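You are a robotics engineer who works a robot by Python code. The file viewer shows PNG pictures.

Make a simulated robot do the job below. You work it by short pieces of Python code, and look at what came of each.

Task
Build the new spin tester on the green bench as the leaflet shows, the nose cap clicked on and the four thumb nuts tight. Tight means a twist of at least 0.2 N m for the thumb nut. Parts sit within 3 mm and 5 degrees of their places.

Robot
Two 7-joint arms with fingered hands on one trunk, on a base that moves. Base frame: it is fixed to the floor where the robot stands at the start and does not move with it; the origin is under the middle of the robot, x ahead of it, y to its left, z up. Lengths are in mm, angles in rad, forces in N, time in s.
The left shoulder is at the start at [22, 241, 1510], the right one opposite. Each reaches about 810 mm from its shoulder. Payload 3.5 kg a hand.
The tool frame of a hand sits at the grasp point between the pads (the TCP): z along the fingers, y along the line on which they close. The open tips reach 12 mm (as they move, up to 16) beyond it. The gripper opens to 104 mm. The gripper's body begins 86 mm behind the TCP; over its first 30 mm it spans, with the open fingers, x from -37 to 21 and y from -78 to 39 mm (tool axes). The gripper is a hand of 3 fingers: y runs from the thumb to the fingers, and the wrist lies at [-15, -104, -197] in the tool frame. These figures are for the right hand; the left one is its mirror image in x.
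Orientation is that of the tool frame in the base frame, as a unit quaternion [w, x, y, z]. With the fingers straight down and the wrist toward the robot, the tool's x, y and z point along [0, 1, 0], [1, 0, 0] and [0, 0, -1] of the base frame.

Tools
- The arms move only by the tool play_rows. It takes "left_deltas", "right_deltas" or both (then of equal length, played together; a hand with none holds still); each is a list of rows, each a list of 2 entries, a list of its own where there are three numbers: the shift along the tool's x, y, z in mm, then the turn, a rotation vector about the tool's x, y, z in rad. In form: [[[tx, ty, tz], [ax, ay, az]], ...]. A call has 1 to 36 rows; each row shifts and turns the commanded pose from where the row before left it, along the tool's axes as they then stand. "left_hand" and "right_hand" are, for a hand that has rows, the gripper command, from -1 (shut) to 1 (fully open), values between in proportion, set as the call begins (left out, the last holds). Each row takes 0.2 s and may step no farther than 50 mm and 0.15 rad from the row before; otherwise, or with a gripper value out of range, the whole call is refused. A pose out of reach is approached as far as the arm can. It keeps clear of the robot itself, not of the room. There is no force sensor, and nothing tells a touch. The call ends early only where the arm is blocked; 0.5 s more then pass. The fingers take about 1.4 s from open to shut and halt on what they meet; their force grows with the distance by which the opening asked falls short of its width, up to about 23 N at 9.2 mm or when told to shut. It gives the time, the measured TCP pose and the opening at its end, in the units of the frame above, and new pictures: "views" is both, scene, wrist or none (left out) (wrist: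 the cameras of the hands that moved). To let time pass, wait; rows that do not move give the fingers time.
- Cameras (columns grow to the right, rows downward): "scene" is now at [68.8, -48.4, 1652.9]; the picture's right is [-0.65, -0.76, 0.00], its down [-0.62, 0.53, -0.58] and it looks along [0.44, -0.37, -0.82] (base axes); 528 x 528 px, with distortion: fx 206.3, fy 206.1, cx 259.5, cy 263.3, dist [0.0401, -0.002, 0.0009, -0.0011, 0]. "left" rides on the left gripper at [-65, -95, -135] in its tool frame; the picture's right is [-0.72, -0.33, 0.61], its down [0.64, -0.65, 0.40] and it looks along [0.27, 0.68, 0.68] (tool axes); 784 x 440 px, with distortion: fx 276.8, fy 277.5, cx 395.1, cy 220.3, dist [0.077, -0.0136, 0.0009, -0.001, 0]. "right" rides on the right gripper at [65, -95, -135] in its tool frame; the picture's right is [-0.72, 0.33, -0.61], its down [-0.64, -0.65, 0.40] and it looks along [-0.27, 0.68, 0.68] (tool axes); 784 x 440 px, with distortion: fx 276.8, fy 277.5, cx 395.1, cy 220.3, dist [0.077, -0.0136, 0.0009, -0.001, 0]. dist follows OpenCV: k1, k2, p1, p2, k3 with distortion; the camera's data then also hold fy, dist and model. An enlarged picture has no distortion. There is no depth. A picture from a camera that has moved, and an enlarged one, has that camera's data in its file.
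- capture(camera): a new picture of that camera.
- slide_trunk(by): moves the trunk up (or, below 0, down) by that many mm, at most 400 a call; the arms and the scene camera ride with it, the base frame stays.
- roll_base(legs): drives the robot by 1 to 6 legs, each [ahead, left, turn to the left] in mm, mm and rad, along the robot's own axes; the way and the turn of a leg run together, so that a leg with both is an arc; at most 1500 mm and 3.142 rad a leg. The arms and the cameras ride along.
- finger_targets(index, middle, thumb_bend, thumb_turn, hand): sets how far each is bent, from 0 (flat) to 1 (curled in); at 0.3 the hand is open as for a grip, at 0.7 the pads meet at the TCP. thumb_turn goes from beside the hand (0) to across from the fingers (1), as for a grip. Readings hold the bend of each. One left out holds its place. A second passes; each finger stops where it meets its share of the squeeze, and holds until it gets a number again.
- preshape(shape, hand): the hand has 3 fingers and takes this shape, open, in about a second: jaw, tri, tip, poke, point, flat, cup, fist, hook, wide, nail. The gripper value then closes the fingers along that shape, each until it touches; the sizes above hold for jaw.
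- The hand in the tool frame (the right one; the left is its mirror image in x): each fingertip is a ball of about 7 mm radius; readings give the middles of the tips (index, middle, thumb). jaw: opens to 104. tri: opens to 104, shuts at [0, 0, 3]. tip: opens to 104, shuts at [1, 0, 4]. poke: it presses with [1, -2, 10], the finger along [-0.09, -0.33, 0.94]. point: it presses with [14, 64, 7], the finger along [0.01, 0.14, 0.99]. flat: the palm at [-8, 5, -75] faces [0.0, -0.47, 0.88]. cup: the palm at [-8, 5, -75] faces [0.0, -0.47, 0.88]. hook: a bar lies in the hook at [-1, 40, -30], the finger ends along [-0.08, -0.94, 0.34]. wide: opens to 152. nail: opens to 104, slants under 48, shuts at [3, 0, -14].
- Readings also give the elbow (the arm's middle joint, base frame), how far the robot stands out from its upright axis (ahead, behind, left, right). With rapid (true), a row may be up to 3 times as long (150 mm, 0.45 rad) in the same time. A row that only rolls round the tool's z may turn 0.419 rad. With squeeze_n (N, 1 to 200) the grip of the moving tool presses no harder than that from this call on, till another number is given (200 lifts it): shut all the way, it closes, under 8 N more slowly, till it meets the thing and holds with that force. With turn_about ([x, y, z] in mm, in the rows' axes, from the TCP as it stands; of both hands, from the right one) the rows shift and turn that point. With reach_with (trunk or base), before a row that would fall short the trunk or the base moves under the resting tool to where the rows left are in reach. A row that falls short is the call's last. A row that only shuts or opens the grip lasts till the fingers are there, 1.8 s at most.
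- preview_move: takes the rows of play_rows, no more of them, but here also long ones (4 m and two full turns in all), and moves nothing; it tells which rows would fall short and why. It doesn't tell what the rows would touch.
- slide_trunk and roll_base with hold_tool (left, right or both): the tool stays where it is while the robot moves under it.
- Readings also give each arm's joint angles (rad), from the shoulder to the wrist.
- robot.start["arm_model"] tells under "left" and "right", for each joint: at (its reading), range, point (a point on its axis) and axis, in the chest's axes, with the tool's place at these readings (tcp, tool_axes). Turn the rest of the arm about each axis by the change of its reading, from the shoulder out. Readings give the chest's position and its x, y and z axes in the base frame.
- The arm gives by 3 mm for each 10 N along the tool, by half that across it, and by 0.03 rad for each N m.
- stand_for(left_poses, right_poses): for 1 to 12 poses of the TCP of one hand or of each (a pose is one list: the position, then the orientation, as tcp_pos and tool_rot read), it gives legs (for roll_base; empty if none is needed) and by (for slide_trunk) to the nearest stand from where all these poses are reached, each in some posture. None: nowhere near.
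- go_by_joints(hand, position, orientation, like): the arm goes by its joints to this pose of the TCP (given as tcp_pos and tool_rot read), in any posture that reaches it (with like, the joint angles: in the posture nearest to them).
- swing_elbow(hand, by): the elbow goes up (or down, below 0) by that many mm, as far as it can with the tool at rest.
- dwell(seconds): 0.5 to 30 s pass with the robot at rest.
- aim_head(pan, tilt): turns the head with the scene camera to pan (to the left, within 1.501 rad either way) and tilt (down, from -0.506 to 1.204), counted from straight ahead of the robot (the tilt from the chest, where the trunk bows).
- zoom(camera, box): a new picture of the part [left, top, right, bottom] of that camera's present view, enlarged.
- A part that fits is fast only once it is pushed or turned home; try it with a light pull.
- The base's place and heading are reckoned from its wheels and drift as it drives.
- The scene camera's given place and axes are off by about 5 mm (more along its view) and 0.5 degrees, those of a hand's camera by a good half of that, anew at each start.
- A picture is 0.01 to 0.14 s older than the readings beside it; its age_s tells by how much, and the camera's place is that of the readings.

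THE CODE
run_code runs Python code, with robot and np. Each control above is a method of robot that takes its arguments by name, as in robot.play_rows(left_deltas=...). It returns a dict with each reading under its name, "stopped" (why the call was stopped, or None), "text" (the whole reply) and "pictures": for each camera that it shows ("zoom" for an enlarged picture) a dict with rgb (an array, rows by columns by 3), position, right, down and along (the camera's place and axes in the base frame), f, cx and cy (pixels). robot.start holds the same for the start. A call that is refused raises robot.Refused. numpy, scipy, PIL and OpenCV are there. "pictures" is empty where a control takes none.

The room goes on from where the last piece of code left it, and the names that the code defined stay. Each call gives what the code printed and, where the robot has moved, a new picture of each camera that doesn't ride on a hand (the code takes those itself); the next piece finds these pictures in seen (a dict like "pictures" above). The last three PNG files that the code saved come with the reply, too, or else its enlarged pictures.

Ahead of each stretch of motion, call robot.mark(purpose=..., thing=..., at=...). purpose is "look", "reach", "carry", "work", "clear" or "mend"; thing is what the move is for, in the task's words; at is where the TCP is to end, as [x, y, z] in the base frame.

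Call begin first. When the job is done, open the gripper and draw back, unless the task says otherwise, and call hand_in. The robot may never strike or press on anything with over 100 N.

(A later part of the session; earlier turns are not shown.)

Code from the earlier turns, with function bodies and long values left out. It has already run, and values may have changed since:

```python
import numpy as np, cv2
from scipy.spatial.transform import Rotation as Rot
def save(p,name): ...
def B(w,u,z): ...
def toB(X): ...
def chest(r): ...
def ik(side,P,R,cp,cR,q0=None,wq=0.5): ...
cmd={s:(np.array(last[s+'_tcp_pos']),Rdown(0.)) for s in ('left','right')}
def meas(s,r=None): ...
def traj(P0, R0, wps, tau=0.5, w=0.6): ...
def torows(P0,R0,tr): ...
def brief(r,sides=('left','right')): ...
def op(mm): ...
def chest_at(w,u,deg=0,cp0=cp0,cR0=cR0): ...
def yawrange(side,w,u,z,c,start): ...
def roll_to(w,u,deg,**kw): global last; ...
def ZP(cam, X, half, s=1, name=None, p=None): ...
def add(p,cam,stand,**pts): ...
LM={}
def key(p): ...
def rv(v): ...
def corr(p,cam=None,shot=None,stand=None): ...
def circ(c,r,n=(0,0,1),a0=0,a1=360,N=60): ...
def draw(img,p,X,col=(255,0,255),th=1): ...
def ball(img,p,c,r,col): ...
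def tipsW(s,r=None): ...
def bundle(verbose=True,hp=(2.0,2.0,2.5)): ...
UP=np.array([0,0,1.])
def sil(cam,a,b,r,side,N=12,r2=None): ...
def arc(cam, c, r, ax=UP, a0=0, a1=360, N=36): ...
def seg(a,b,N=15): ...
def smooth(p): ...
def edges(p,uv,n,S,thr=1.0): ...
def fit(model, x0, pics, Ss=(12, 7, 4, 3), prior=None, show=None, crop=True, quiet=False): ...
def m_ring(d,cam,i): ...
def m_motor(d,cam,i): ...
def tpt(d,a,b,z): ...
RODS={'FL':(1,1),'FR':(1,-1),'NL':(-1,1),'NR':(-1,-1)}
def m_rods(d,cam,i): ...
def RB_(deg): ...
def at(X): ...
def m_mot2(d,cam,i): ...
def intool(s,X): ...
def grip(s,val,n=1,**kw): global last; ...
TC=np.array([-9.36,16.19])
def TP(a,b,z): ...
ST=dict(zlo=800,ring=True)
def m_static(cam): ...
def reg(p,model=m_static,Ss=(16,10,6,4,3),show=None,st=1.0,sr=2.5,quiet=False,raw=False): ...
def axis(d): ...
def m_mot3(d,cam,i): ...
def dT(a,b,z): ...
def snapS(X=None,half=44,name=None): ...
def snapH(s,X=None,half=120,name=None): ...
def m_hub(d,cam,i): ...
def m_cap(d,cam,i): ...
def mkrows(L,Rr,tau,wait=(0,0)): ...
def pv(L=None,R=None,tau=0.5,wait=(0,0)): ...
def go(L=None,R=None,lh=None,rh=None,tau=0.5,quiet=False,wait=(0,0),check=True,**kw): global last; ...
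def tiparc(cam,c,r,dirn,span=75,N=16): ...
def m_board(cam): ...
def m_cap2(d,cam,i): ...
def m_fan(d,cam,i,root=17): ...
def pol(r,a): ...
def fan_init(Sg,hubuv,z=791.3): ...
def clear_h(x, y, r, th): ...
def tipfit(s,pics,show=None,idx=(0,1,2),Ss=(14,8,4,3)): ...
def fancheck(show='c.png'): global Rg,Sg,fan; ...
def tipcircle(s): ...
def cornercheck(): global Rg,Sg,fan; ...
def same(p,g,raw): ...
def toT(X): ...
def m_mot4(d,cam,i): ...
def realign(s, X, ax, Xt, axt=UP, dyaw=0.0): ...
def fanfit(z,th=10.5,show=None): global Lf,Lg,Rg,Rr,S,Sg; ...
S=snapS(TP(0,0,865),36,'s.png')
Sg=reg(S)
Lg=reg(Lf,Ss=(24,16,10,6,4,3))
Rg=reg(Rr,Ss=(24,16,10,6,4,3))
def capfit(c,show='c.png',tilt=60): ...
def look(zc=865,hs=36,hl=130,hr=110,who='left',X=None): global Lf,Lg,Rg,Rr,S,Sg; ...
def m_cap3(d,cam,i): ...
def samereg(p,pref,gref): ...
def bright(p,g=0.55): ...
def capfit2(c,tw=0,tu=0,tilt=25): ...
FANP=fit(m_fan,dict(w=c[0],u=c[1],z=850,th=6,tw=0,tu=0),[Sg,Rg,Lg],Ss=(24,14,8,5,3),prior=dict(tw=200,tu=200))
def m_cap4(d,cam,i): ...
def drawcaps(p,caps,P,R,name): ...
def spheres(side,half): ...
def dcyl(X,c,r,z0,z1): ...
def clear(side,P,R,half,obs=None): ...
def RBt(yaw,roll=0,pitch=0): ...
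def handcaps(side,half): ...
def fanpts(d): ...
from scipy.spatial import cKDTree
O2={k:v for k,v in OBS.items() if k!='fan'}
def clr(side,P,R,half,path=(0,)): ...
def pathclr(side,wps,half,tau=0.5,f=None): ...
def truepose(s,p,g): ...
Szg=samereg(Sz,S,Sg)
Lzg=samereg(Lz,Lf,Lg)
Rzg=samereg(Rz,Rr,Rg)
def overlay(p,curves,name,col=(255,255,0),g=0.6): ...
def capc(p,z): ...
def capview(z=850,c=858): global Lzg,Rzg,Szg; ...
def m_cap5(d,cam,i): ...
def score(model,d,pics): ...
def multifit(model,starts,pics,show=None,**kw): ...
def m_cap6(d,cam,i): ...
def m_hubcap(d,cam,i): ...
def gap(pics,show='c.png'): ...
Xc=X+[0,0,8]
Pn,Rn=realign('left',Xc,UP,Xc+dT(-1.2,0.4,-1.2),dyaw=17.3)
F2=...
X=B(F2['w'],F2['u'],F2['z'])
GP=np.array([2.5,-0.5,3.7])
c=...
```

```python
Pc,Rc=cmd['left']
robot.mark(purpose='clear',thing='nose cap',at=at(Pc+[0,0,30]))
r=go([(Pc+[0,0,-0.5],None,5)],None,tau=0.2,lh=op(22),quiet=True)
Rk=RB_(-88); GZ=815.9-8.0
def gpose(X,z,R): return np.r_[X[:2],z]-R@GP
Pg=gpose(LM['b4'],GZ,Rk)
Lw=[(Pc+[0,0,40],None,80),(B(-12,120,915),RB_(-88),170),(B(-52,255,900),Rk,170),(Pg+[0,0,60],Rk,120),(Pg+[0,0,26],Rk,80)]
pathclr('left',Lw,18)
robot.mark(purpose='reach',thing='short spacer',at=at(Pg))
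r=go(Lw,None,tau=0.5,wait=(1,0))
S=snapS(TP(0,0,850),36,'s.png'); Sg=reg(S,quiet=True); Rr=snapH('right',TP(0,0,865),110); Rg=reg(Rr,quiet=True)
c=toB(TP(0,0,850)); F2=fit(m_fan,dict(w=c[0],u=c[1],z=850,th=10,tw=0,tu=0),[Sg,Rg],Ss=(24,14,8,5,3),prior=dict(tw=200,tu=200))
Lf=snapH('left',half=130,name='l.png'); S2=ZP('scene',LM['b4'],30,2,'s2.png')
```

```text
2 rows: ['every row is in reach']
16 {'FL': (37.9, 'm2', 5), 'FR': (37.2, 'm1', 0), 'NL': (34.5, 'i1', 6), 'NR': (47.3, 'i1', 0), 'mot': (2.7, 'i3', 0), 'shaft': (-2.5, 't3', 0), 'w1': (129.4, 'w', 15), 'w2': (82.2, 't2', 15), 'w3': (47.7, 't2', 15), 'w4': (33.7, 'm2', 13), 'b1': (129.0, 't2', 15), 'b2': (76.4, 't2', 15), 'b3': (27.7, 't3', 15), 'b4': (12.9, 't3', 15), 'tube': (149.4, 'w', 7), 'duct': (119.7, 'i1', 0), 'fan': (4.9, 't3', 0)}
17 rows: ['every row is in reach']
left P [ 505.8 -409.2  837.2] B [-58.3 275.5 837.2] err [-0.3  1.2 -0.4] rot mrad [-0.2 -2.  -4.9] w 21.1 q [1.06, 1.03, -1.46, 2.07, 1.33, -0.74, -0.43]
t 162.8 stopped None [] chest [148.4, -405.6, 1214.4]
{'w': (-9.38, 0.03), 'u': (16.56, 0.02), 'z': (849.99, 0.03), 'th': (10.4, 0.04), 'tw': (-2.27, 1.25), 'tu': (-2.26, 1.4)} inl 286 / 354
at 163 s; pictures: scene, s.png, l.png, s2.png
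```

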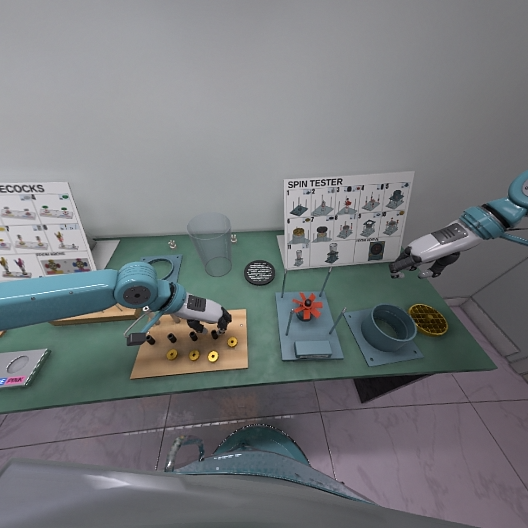

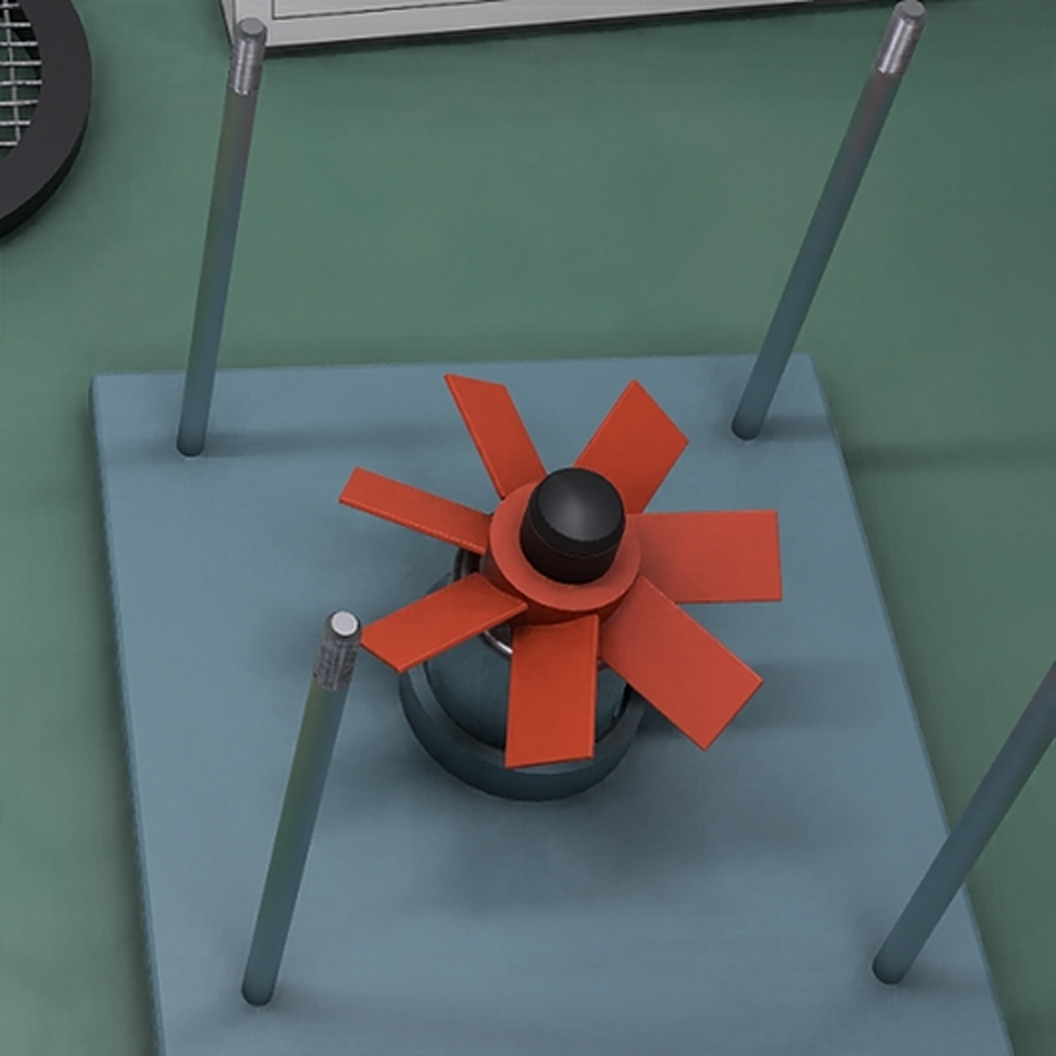

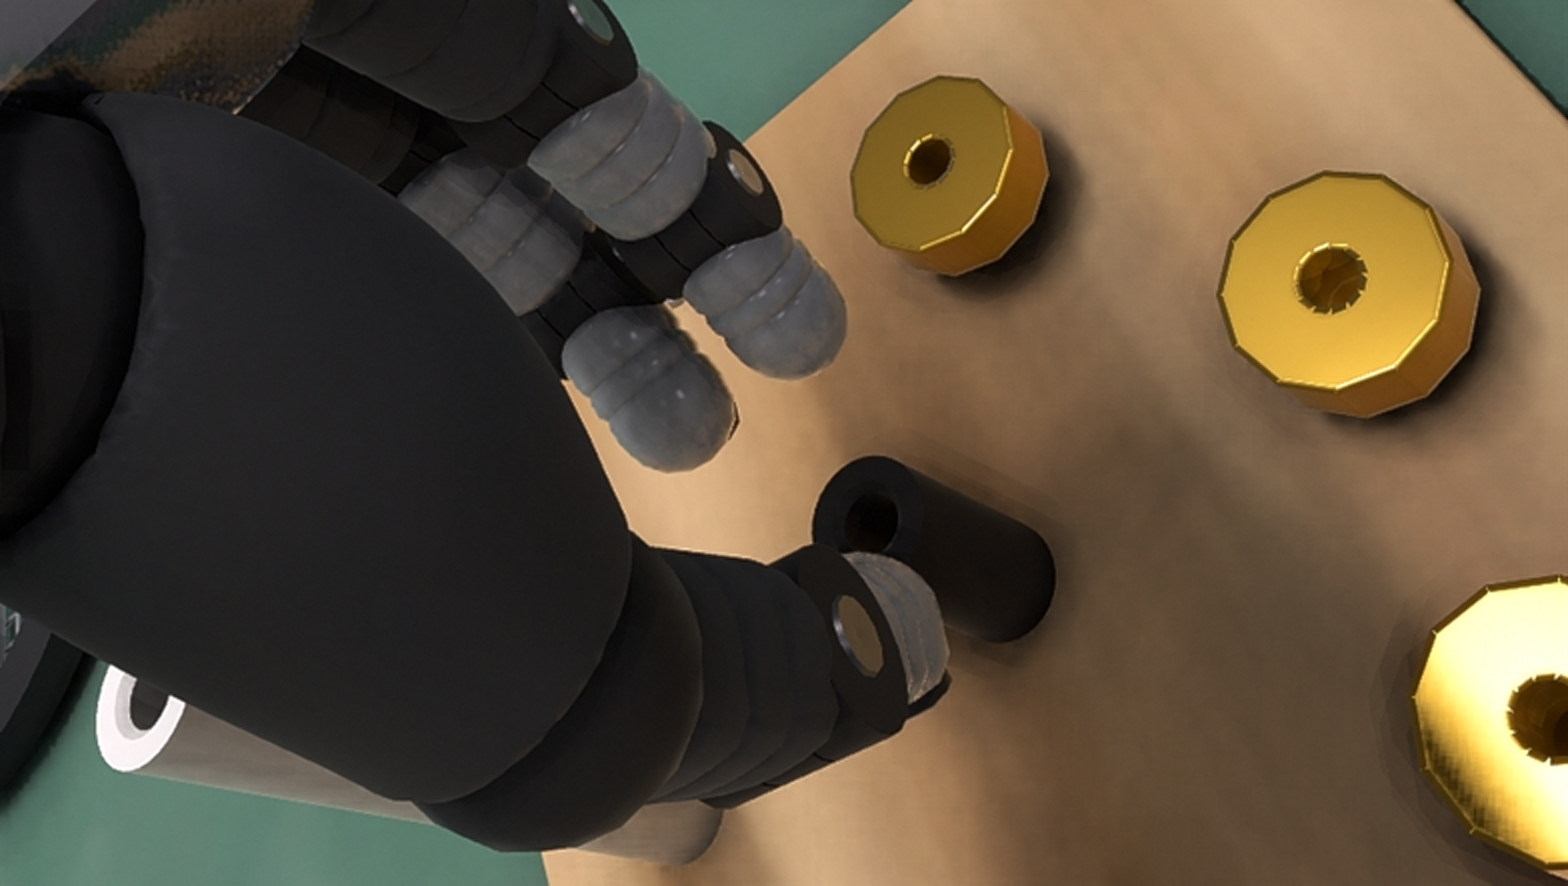

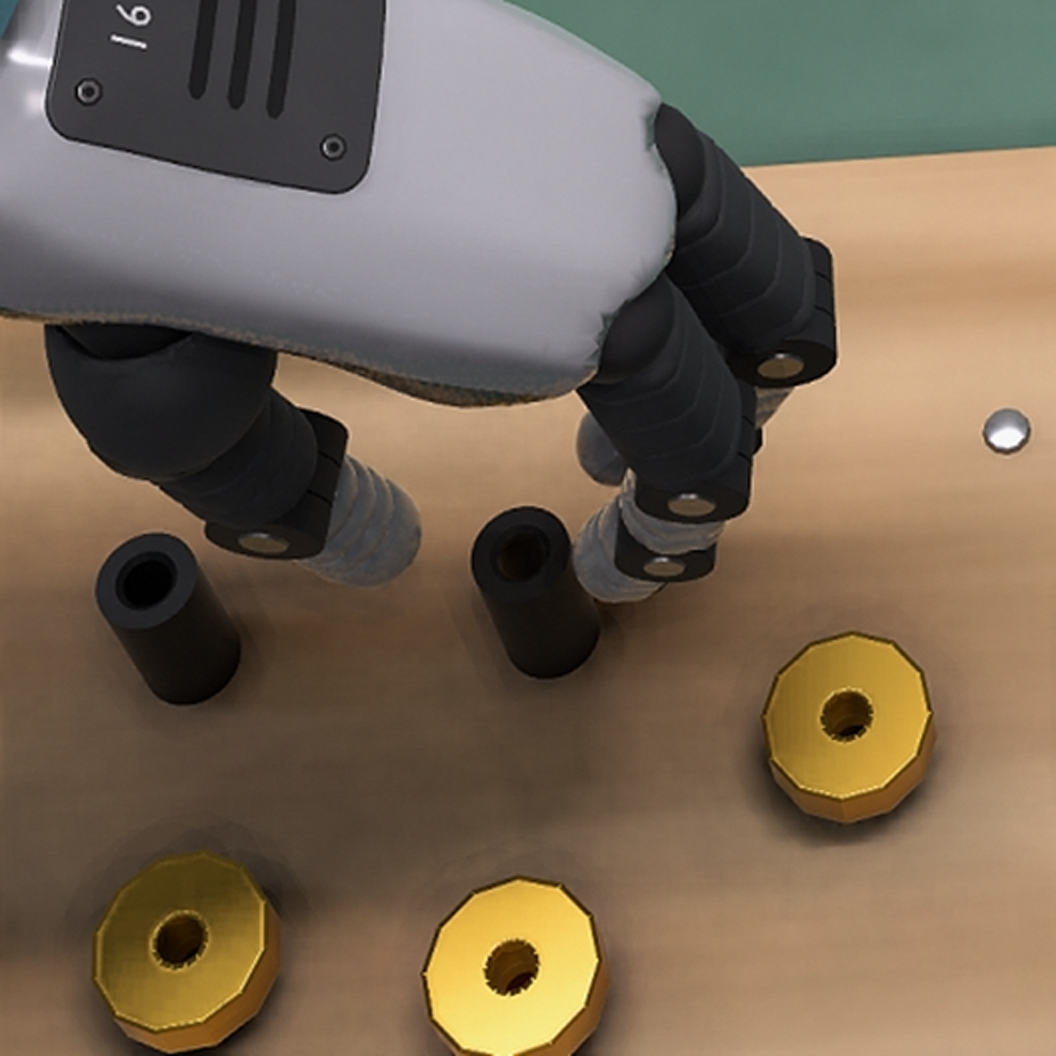

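```python
def m_sp(d,cam,i):
    ax=axis(d); P=lambda h:B(d['w'],d['u'],d['z'])+ax*h; H=d.get('H',SPH); r_=d.get('r',SPR)
    return [sil(cam,P(1),P(H-1),r_,s,12) for s in (-1,1)]+[arc(cam,P(0),r_,ax,-80,80,16),arc(cam,P(H),r_,ax,100,260,16)]
SPH=31.3; SPR=7.0
c=toB(LM['b4'])
d=fit(m_sp,dict(w=c[0],u=c[1],z=784.6,r=7,H=31.3),[corr(Lf)],Ss=(20,12,7,4,3),prior=dict(z=.01),show='c.png')
d2=fit(m_sp,dict(w=c[0],u=c[1],z=784.6,r=7,H=31.3),[corr(S2)],Ss=(20,12,7,4,3),prior=dict(z=.01))
d3=fit(m_sp,dict(w=c[0],u=c[1],z=784.6,r=7,H=31.3),[corr(S2),corr(Lf)],Ss=(20,12,7,4,3))
print(intool('left',B(d['w'],d['u'],GZ)))
```

```text
{'w': (-54.93, 0.05), 'u': (273.97, 0.05), 'z': (784.6, 0.01), 'r': (7.34, 0.04), 'H': (30.16, 0.14)} inl 46 / 56
{'w': (-54.48, 0.07), 'u': (275.53, 0.04), 'z': (784.6, 0.01), 'r': (7.43, 0.04), 'H': (30.01, 0.26)} inl 49 / 56
{'w': (-55.56, 0.03), 'u': (275.06, 0.03), 'z': (787.0, 0.1), 'r': (7.42, 0.03), 'H': (29.32, 0.14)} inl 84 / 112
[ 3.3  1.6 29.3]
at 163 s; pictures: c.png
```

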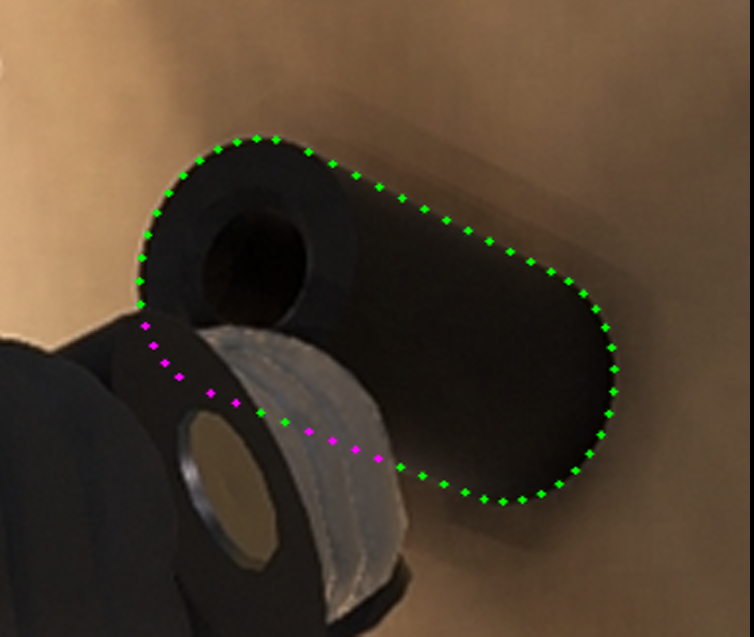

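```python
SPH=30.0; SPR=7.4
e=(meas('left')[0]-cmd['left'][0]); e[2]=0
Pg=gpose(B(-55.3,274.6,0),807.5,Rk)-e*0.7
r=go([(Pg,Rk,50)],None,tau=0.3,quiet=True)
r=grip('left',-1,5,squeeze_n=6)
robot.mark(purpose='carry',thing='short spacer',at=at(TP(59.94,-59.94,965)))
r=go([(Pg+[0,0,40],Rk,70)],None,tau=0.3)
print(r['left_fingertips'])
Lf=snapH('left',half=130,name='l.png'); S2=ZP('scene',meas('left')[0],30,2,'s2.png')
```

```text
5 rows: ['every row is in reach']
left width 4.6 tips [[-6.0, 7.7, 5.1], [10.3, 8.6, 4.0], [0.9, -13.6, 3.2]] bend [0.67, 0.7, 0.66, 1.0] t 165.8 None
5 rows: ['every row is in reach']
left P [ 506.3 -411.7  851.3] B [-57.2 273.2 851.3] err [ 0.2 -0.1  0.1] rot mrad [-0.2 -2.  -4.9] w 3.7 q [1.09, 1.04, -1.46, 2.1, 1.35, -0.76, -0.41]
t 167.2 stopped None [] chest [147.4, -406.9, 1213.8]
[[-6.0, 7.7, 5.1], [10.3, 8.6, 4.0], [1.0, -13.8, 3.2]]
at 167 s; pictures: scene, l.png, s2.png
```

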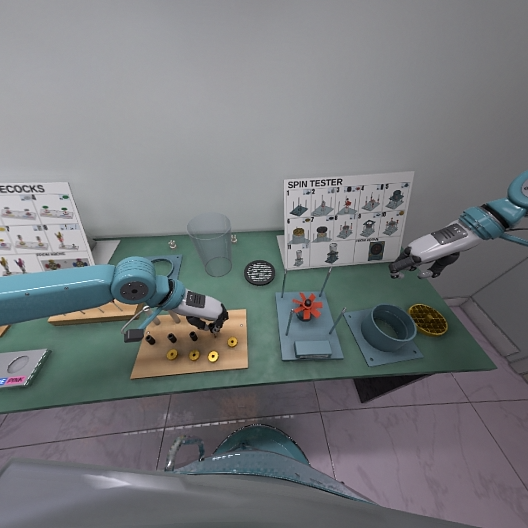

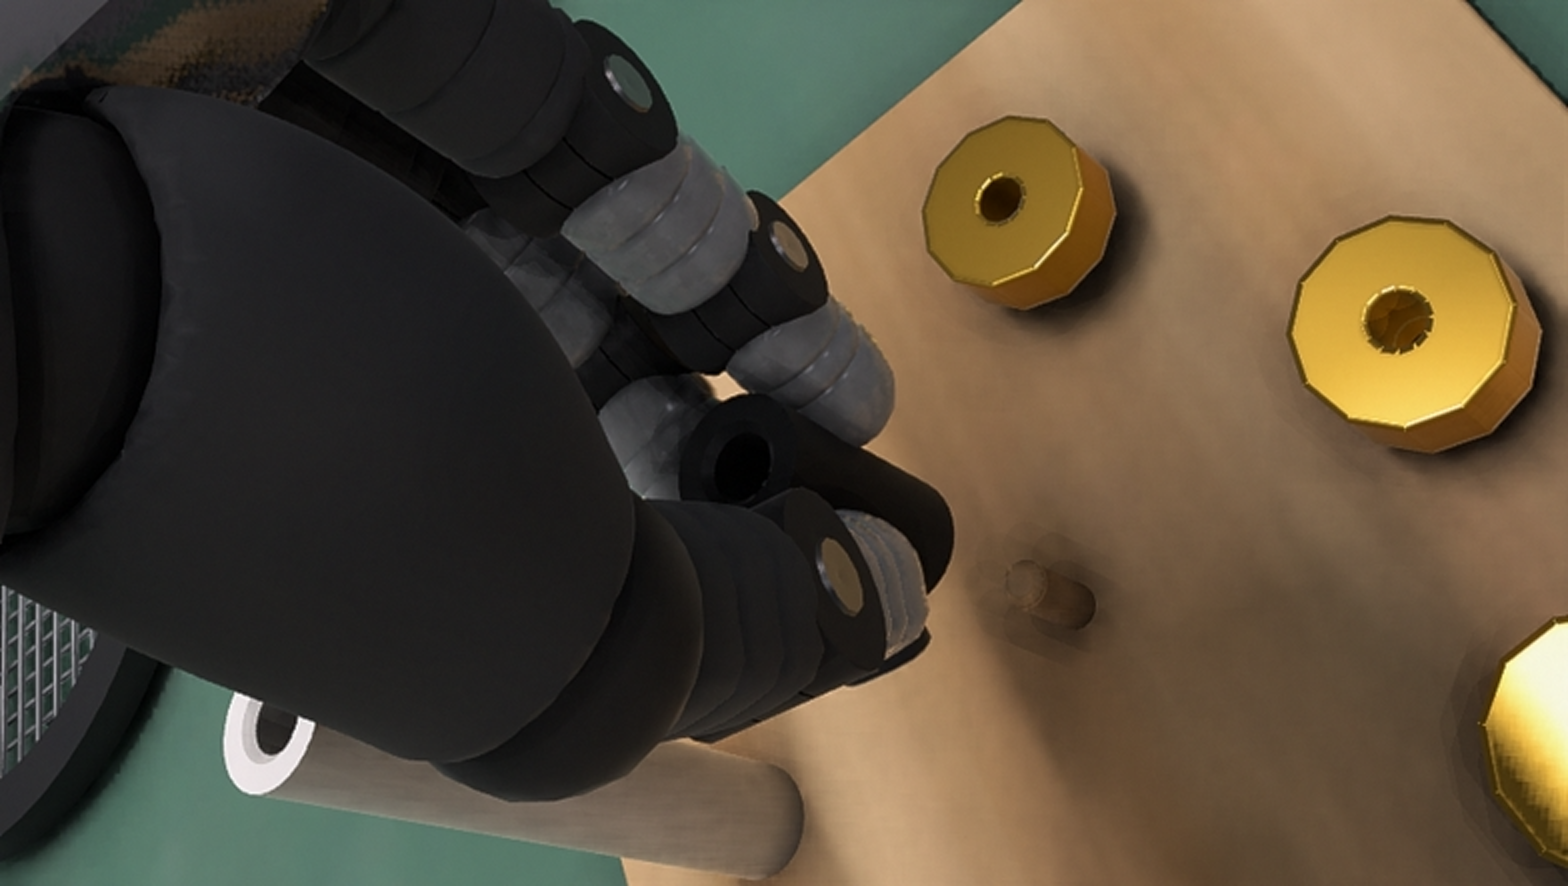

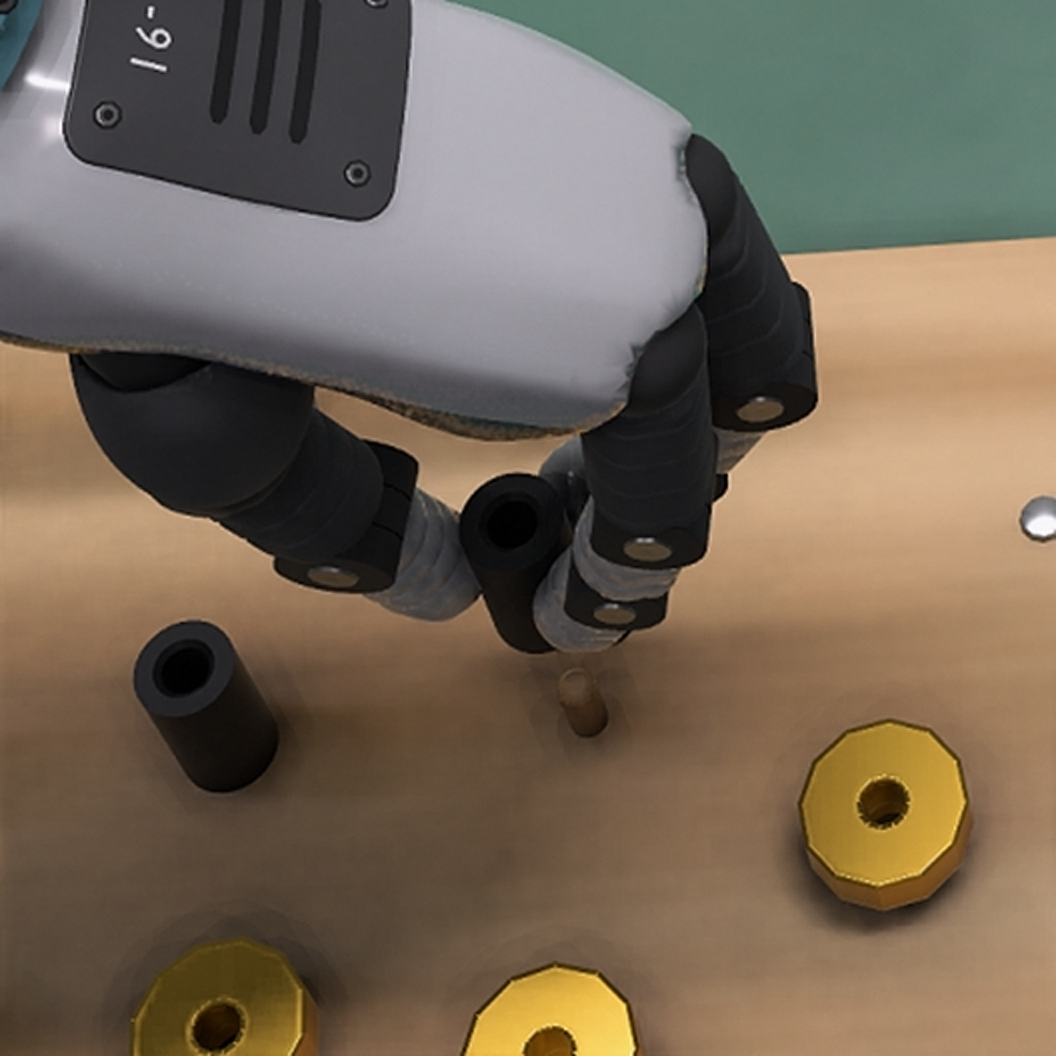

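```python
def rod(k,z): a,b=RODS[k]; return TP(a*59.94,b*59.94,z)
SPB=GP+[0,0,22.9]
def descent(k,yaw,roll,P0=None,zg=815.5):
    R0=RB_(yaw); R1=RBt(yaw,roll)
    return [(rod(k,945)-R0@GP,R0,60),(rod(k,885)-R1@GP,R1,70,0.5),(rod(k,zg)-R1@GP,R1,80)]
def carry(k,yaw,zt=976):
    R0=RB_(yaw); Ph=rod(k,936.0)-R0@SPB; Pc=cmd['left'][0]
    return [(np.r_[Pc[:2],905]+dT(0,-10,0),None,140),(B(-35,190,zt),R0,200),(np.r_[Ph[:2],zt],R0,200),(Ph,R0,45)]
for k,ys in (('FR',(-92,-80)),('FL',(-75,-60)),('NR',(-75,-60)),('NL',(-45,-30,-15))):
    for y in ys:
        print(k,y,end=' '); pv(carry(k,y)+descent(k,y,-26))
```

```text
FR -92 25 rows: ['left hand would fall short: row 18, 19, 20, 21, 22, 23, 24 (row 18: joint 2 at its end (1 is at the shoulder); short by 11.0 mm and 0.087 rad; the last pose is in reach with the trunk moved by -250.0 mm; with reach_with the robot looks for a place from which the rows are in reach)']
FR -80 25 rows: ['left hand would fall short: row 19, 20, 21, 22, 23, 24 (row 19: joint 2 at its end (1 is at the shoulder); short by 4.0 mm and 0.017 rad; the last pose is in reach with the trunk moved by -150.0 mm; with reach_with the robot looks for a place from which the rows are in reach)']
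FL -75 23 rows: ['every row is in reach']
FL -60 24 rows: ['every row is in reach']
NR -75 25 rows: ['every row is in reach']
NR -60 26 rows: ['every row is in reach']
NL -45 26 rows: ['every row is in reach']
NL -30 28 rows: ['every row is in reach']
NL -15 30 rows: ['every row is in reach']
at 167 s; pictures: scene
```

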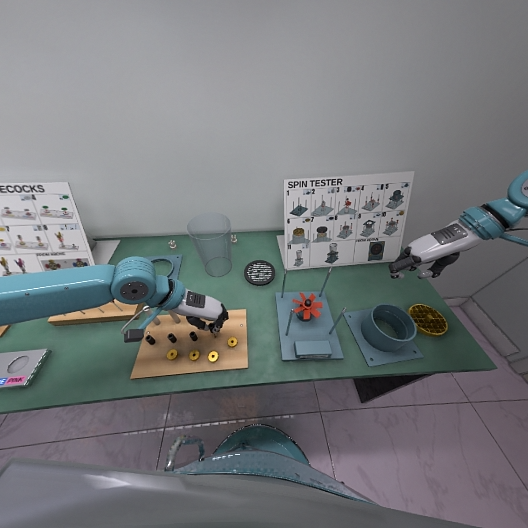

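```python
def pvq(L=None,R=None,tau=0.5,wait=(0,0)):
    rows,ends,n=mkrows(L,R,tau,wait)
    if n>36: rows={s:torows(*cmd[s],ends[s][1::2]+[ends[s][-1]]) for s in rows}
    return 'every row' in robot.preview_move(**{s+'_deltas':rows[s] for s in rows})['text']
del O2['b4']
def minclr(k,yaw,roll,zs=(815.5,840,870)):
    R=RBt(yaw,roll); best={}
    for z in zs:
        c=clr('left',rod(k,z)-R@GP,R,14)
        X,r_,n=spheres('left',14); sel=X[:,2]<-45; Xw=rod(k,z)-R@GP+X[sel]@R.T; c[k]=(round(float((dcyl(Xw,*O2[k])-r_[sel]).min()),1),'body')
        for q in c:
            if q not in best or c[q][0]<best[q][0]: best[q]=c[q]
    return {q:v for q,v in best.items() if v[0]<20}
for k,opts in (('FR',[(-72,-26),(-66,-26),(-92,33),(-75,33),(-60,33),(-105,33)]),('NL',[(-30,-26),(-15,-26),(-137,33),(-120,33),(-100,33)]),('NR',[(-65,-26)]),('FL',[(-70,-26)])):
    for y,ro in opts: print(k,y,ro,pvq(carry(k,y)+descent(k,y,ro)),minclr(k,y,ro))
```

```text
FR -72 -26 False {'FR': (15.6, 'body'), 'fan': (14.1, 't2')}
FR -66 -26 False {'FL': (18.1, 'w'), 'FR': (15.6, 'body'), 'fan': (11.4, 't2')}
FR -92 33 True {'NL': (7.2, 'cam'), 'mot': (9.1, 't1'), 'shaft': (14.0, 't1'), 'fan': (-5.7, 't2')}
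FR -75 33 True {'NR': (15.1, 'w'), 'mot': (14.3, 't2'), 'fan': (-2.4, 't2')}
FR -60 33 True {'NR': (-3.9, 'w'), 'fan': (2.2, 't2')}
FR -105 33 True {'NL': (-11.0, 'cam'), 'mot': (8.9, 't1'), 'shaft': (12.1, 't1'), 'fan': (-7.0, 't2')}
NL -30 -26 True {'NL': (15.6, 'body'), 'fan': (9.3, 'i1')}
NL -15 -26 True {'NL': (15.6, 'body'), 'fan': (14.9, 'i2')}
NL -137 33 True {}
NL -120 33 True {}
NL -100 33 True {}
NR -65 -26 True {'NL': (16.5, 'w'), 'NR': (15.6, 'body'), 'fan': (17.0, 't2')}
FL -70 -26 True {'FL': (15.6, 'body')}
at 167 s; pictures: scene
```

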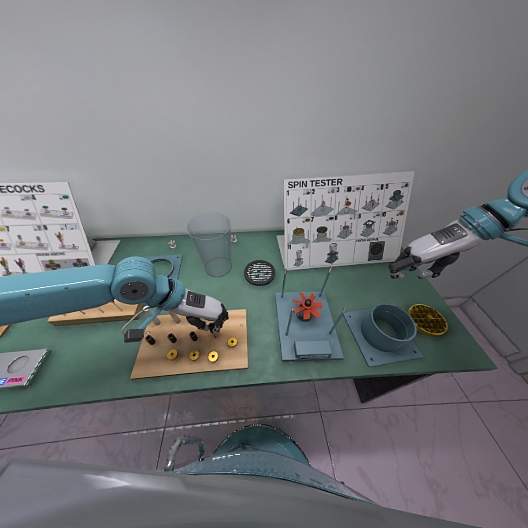

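```python
def descent(k,yaw,roll,pitch=0,zg=815.5):
    R0=RB_(yaw); R1=RBt(yaw,roll,pitch)
    return [(rod(k,945)-R0@GP,R0,60),(rod(k,885)-R1@GP,R1,70,0.5),(rod(k,zg)-R1@GP,R1,80)]
def minclr(k,yaw,roll,pitch=0,zs=(815.5,840,860,880),thr=20):
    R=RBt(yaw,roll,pitch); best={}
    for z in zs:
        c=clr('left',rod(k,z)-R@GP,R,14)
        X,r_,n=spheres('left',14); sel=X[:,2]<-28; Xw=rod(k,z)-R@GP+X[sel]@R.T; dd=dcyl(Xw,*O2[k])-r_[sel]; c[k]=(round(float(dd.min()),1),np.array(n)[sel][dd.argmin()])
        for q in c:
            if q not in best or c[q][0]<best[q][0]: best[q]=c[q]
    return {q:v for q,v in best.items() if v[0]<thr}
for y,ro,pi in [(-75,-23,0),(-60,-23,0),(-75,-23,-6),(-60,-23,-6),(-88,-23,-6),(-75,-23,-12),(-60,26,0),(-50,26,0),(-40,26,0),(-30,26,0),(-70,26,5)]:
    print(y,ro,pi,[pvq(carry('FR',y)+descent('FR',y,ro,pi,zg)) for zg in (815.5,825,840)],minclr('FR',y,ro,pi))
```

```text
-75 -23 0 [False, False, False] {'FR': (11.1, np.str_('p1')), 'fan': (14.3, 't2')}
-60 -23 0 [True, True, True] {'FL': (9.6, 'w'), 'FR': (11.1, np.str_('p1')), 'fan': (7.8, 't2')}
-75 -23 -6 [False, True, True] {'FL': (14.1, 'w'), 'FR': (8.7, np.str_('p1')), 'fan': (11.5, 't2')}
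-60 -23 -6 [True, True, True] {'FL': (-7.3, 'w'), 'FR': (8.7, np.str_('p1')), 'fan': (3.5, 't2')}
-88 -23 -6 [False, False, False] {'FR': (8.7, np.str_('p1')), 'fan': (18.0, 't2')}
-75 -23 -12 [True, True, True] {'FL': (-0.6, 'w'), 'FR': (5.9, np.str_('i1')), 'fan': (9.0, 't2')}
-60 26 0 [True, True, True] {'FR': (13.2, np.str_('p2')), 'NR': (14.8, 'w'), 'fan': (3.6, 't2')}
-50 26 0 [True, True, True] {'FR': (13.2, np.str_('p2')), 'NR': (8.7, 'w'), 'fan': (7.7, 't2')}
-40 26 0 [True, True, True] {'FR': (13.2, np.str_('p2')), 'NR': (9.2, 'w'), 'fan': (11.8, 't2')}
-30 26 0 [False, False, False] {'FR': (13.2, np.str_('p2')), 'NR': (15.9, 'w'), 'fan': (17.3, 't2')}
-70 26 5 [True, True, True] {'FR': (14.8, np.str_('p2')), 'fan': (3.4, 't2')}
at 167 s; pictures: scene
```

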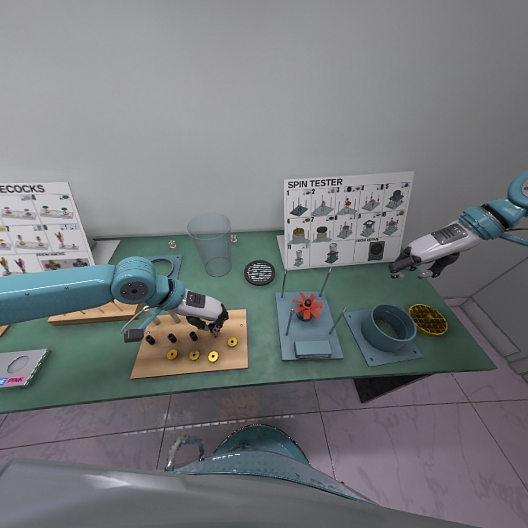

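```python
K='FL'; YW=-72
robot.mark(purpose='carry',thing='short spacer',at=at(rod(K,819)))
R0=RB_(YW); Ph=rod(K,936.5)-R0@SPB; Pc=cmd['left'][0]
Lw=[(Pc+dT(0,-12,50),None,140),(B(-15,175,972),R0,200),(np.r_[Ph[:2],975],R0,180),(Ph,R0,45)]
r=go(Lw,None,tau=0.5)
ST['more']=[lambda cam: m_fan(FANP,cam,0)]
def rodlook(k,z=940):
    global S,Lf,Rr,Sg,Lg,Rg,Szg,Lzg,Rzg
    S=snapS(TP(0,0,880),52); Sg=reg(S,quiet=True); Sz=ZP('scene',rod(k,z),16,2); Szg=samereg(Sz,S,Sg)
    Lf=snapH('left',rod(k,900),200); Lg=reg(Lf,Ss=(24,16,10,6,4,3),quiet=True); Lz=ZP('left',rod(k,z),70,2); Lzg=samereg(Lz,Lf,Lg)
    Rr=snapH('right',TP(0,0,890),160); Rg=reg(Rr,Ss=(24,16,10,6,4,3),quiet=True); Rz=ZP('right',rod(k,z),50,2); Rzg=samereg(Rz,Rr,Rg)
rodlook(K); save(Szg,'s.png'); save(Lzg,'l.png'); save(Rzg,'r.png')
```

```text
13 rows: ['every row is in reach']
left P [ 553.  -634.   962.8] B [ 49.7  72.7 962.8] err [-0.9  0.6 -0.3] rot mrad [ 0.  -2.  -7.5] w 2.6 q [1.41, 0.36, -1.35, 1.6, 1.23, -1.05, 0.12]
t 170.1 stopped None [] chest [147.8, -405.2, 1212.6]
at 170 s; pictures: scene, s.png, l.png, r.png
```

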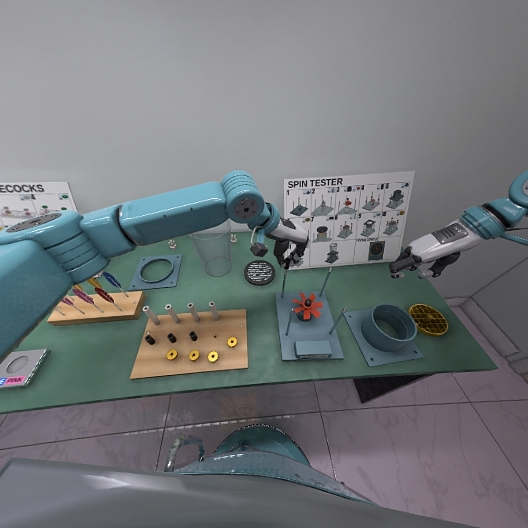

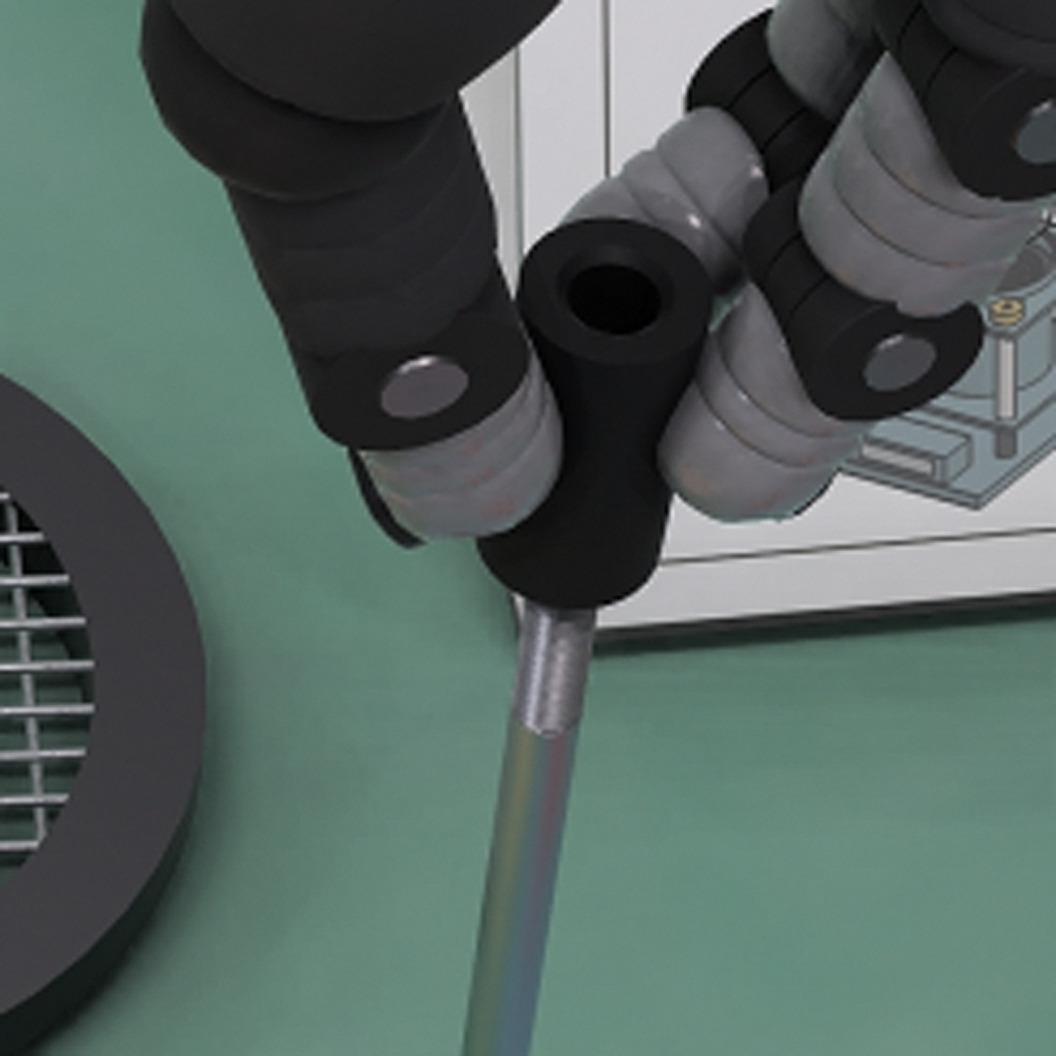

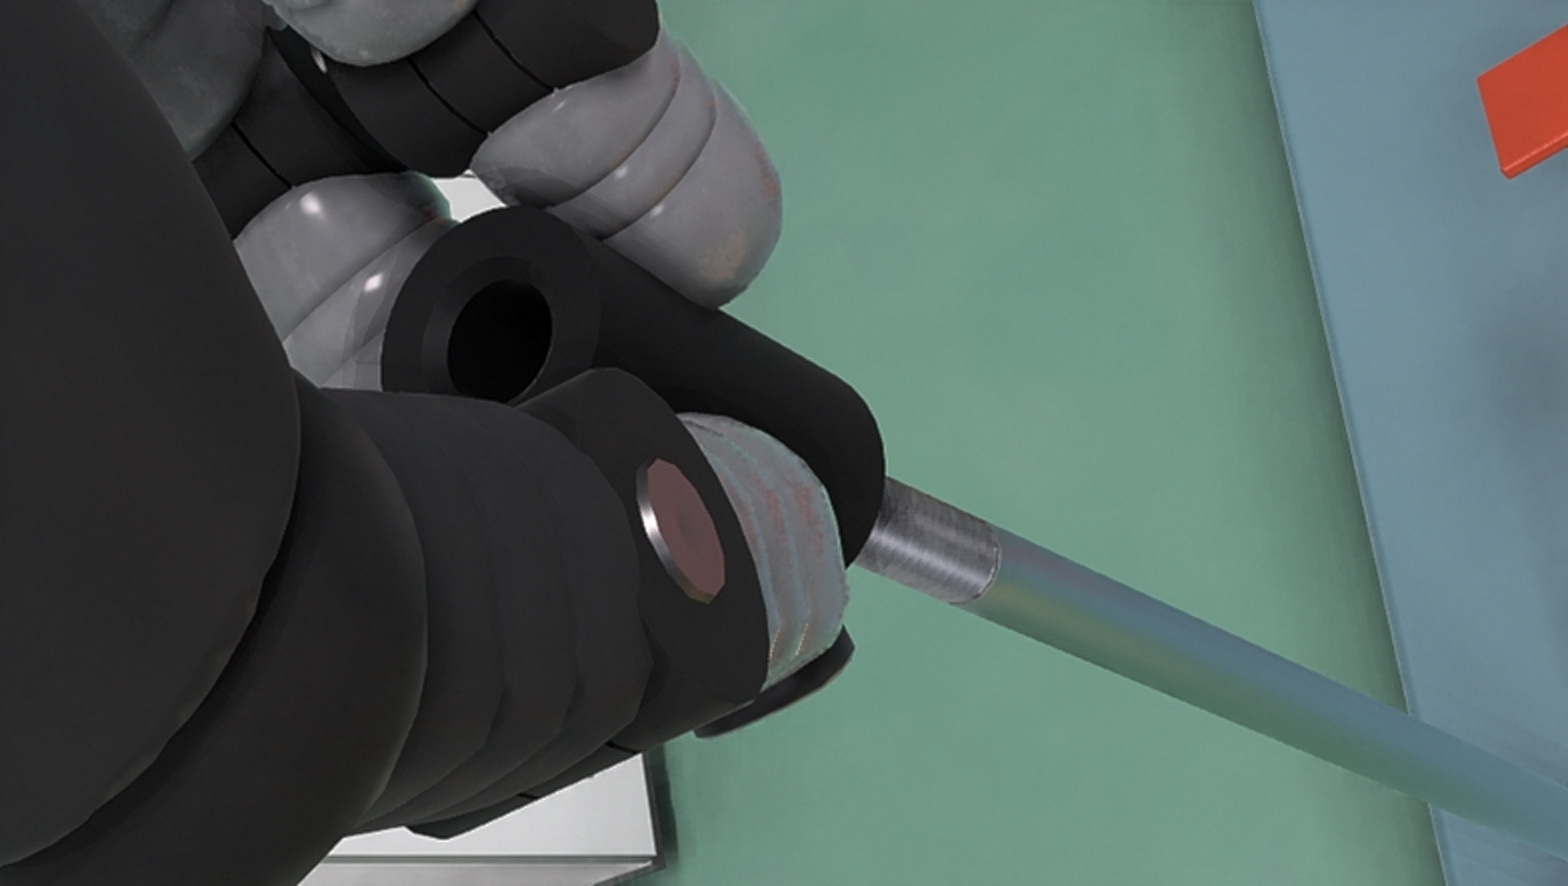

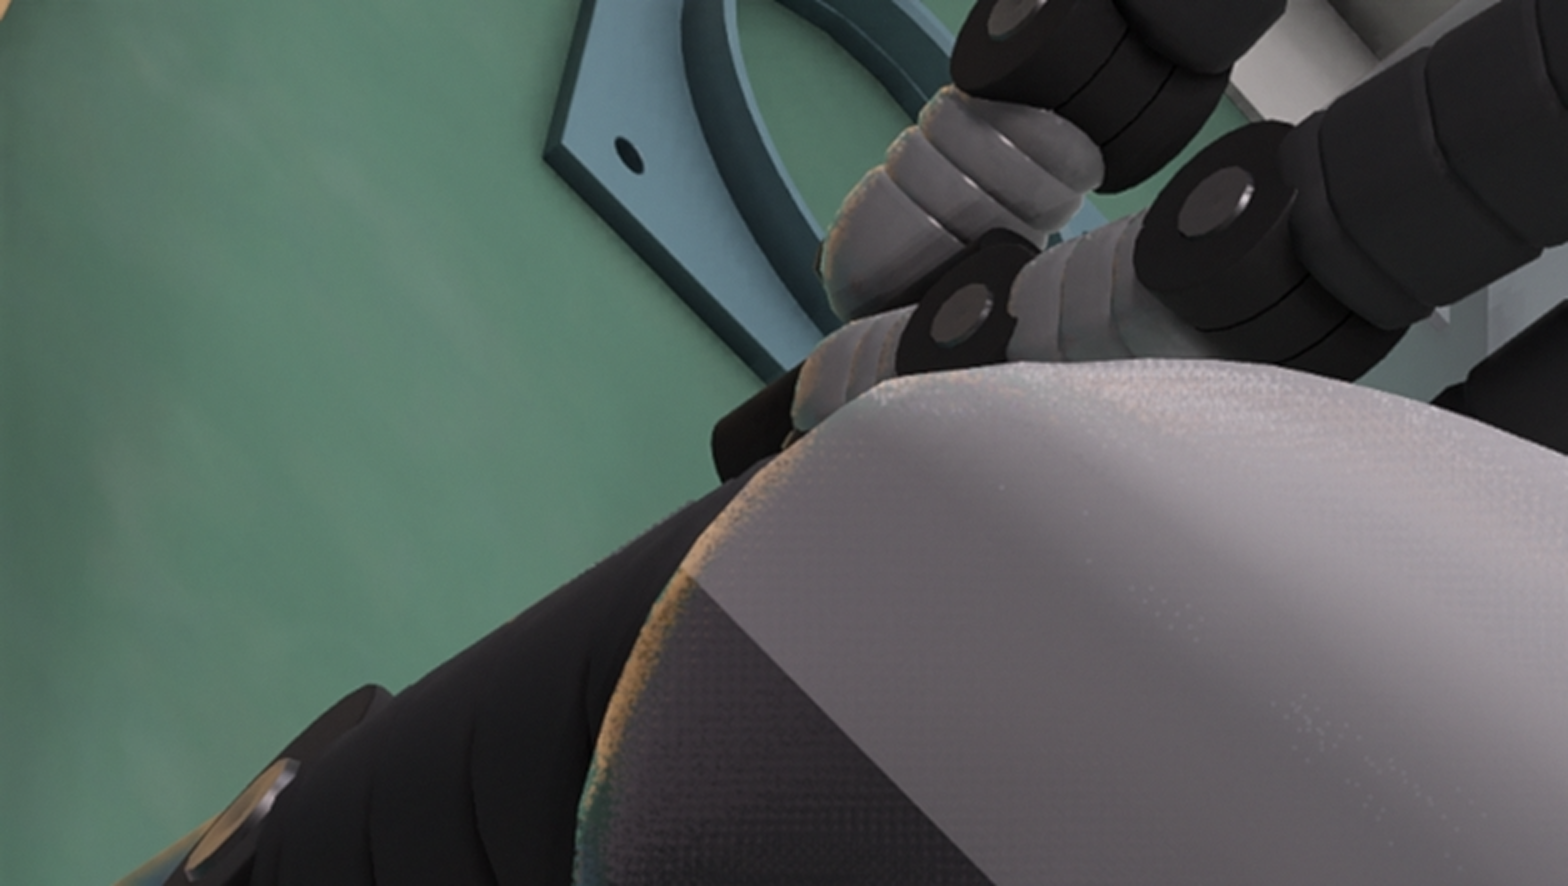

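```python
def m_sp2(d,cam,i):
    ax=axis(d); P=lambda h:B(d['w'],d['u'],d['z'])+ax*h; H=d.get('H',SPH); r_=d.get('r',SPR)
    return [sil(cam,P(0.7),P(11),r_,s,8) for s in (-1,1)]+[arc(cam,P(0),r_,ax,-80,80,20),arc(cam,P(H),r_,ax,80,280,24),arc(cam,P(H-d.get('ch',1.3)),d.get('ri',3.4),ax,90,270,12)]
def rodfit(k,pics,z0=880,z1=926,quiet=False):
    c=toB(rod(k,0))
    def m(d,cam,i): return [sil(cam,B(d['w'],d['u'],z0),B(d['w'],d['u'],z1),2.93,s,24) for s in (-1,1)]
    d=fit(m,dict(w=c[0],u=c[1]),pics,Ss=(14,8,5,3),quiet=True)
    if not quiet: print('rod shift',round(d['w']-c[0],2),round(d['u']-c[1],2))
    return B(d['w'],d['u'],0)
def spfit(k,Xg,pics,free=False):
    c=toB(Xg); x0=dict(w=c[0],u=c[1],z=c[2],tw=0,tu=0)
    if free: x0.update(H=SPH,r=SPR,ch=1.3,ri=3.4)
    st=[dict(x0,z=c[2]+dz,tw=tw,tu=tu) for dz,tw,tu in ((0,0,0),(1.2,0,0),(-1.2,0,0),(0,50,0),(0,-50,0),(0,0,50),(0,0,-50))]
    d=multifit(m_sp2,st,pics,show='c.png',Ss=(24,14,8,5,3),prior=dict(tw=100,tu=100,H=.5,r=.3,ch=.5,ri=.3))
    X=B(d['w'],d['u'],d['z']); Xr=rodfit(k,pics); print('bottom - rod',(toB(X)-toB(Xr))[:2].round(2),'z',round(d['z'],1),'intool',intool('left',X)); return d,X,Xr
P,R=meas('left'); d,X,Xr=spfit(K,P+R@SPB,[Szg,Lzg],free=True)
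```

```text
0.572 {'w': 53.8, 'u': 73.5, 'z': 937.0, 'tw': -32.7, 'tu': -23.9, 'H': 29.9, 'r': 7.5, 'ch': 1.0, 'ri': 3.6}
0.57 {'w': 53.8, 'u': 73.5, 'z': 937.0, 'tw': -32.6, 'tu': -24.2, 'H': 29.9, 'r': 7.5, 'ch': 1.0, 'ri': 3.6}
0.544 {'w': 53.9, 'u': 73.5, 'z': 937.0, 'tw': -55.6, 'tu': -17.0, 'H': 30.5, 'r': 7.5, 'ch': 0.9, 'ri': 3.5}
rod shift 0.75 -0.45
bottom - rod [0.1 0.3] z 937.0 intool [ 4.1  0.5 25.8]
at 170 s; pictures: c.png
```

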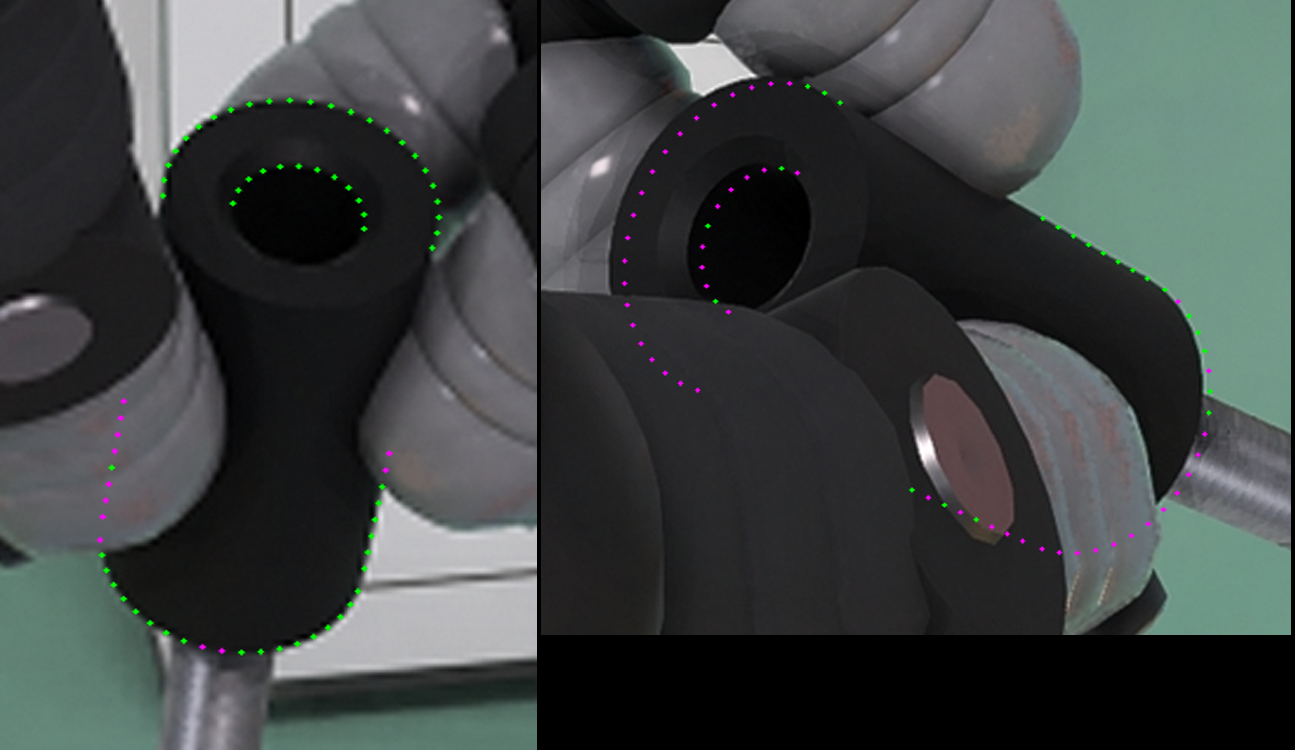

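```python
SPR=7.5
def ingrip(X,d,h=22.9):
    P,R=cmd['left']; return R.T@(X+h*axis(d)-P)
G=ingrip(X,d); print(G)
def onrod(Xr,z,R,G): return np.r_[Xr[:2],z]-R@G
Pc,R0=cmd['left']; R1=RBt(YW,-24)
r=go([(Pc+dT(-0.1,-0.3,-7),R0,20),(onrod(Xr,935,R0,G),R0,50)],None,tau=0.3,quiet=True)
r=go([(onrod(Xr,885,R1,G),R1,60,0.45)],None,tau=0.3,lh=-1,squeeze_n=4)
print(r['left_fingertips'])
rodlook(K,885); save(Szg,'s.png'); save(Lzg,'l.png'); save(S,'s2.png')
```

```text
[2.4 0.2 3.2]
6 rows: ['every row is in reach']
7 rows: ['every row is in reach']
left P [ 555.7 -634.5  888.5] B [ 52.4  73.  888.5] err [-0.4  0.1 -0.4] rot mrad [-2.7 -6.1 -6.4] w 3.3 q [1.22, 0.27, -1.25, 1.15, 1.66, -1.03, -0.31]
t 173.5 stopped None [] chest [147.9, -405.3, 1212.3]
[[-6.6, 8.0, 5.1], [10.3, 8.7, 4.3], [0.5, -12.7, 3.1]]
at 174 s; pictures: scene, s.png, l.png, s2.png
```

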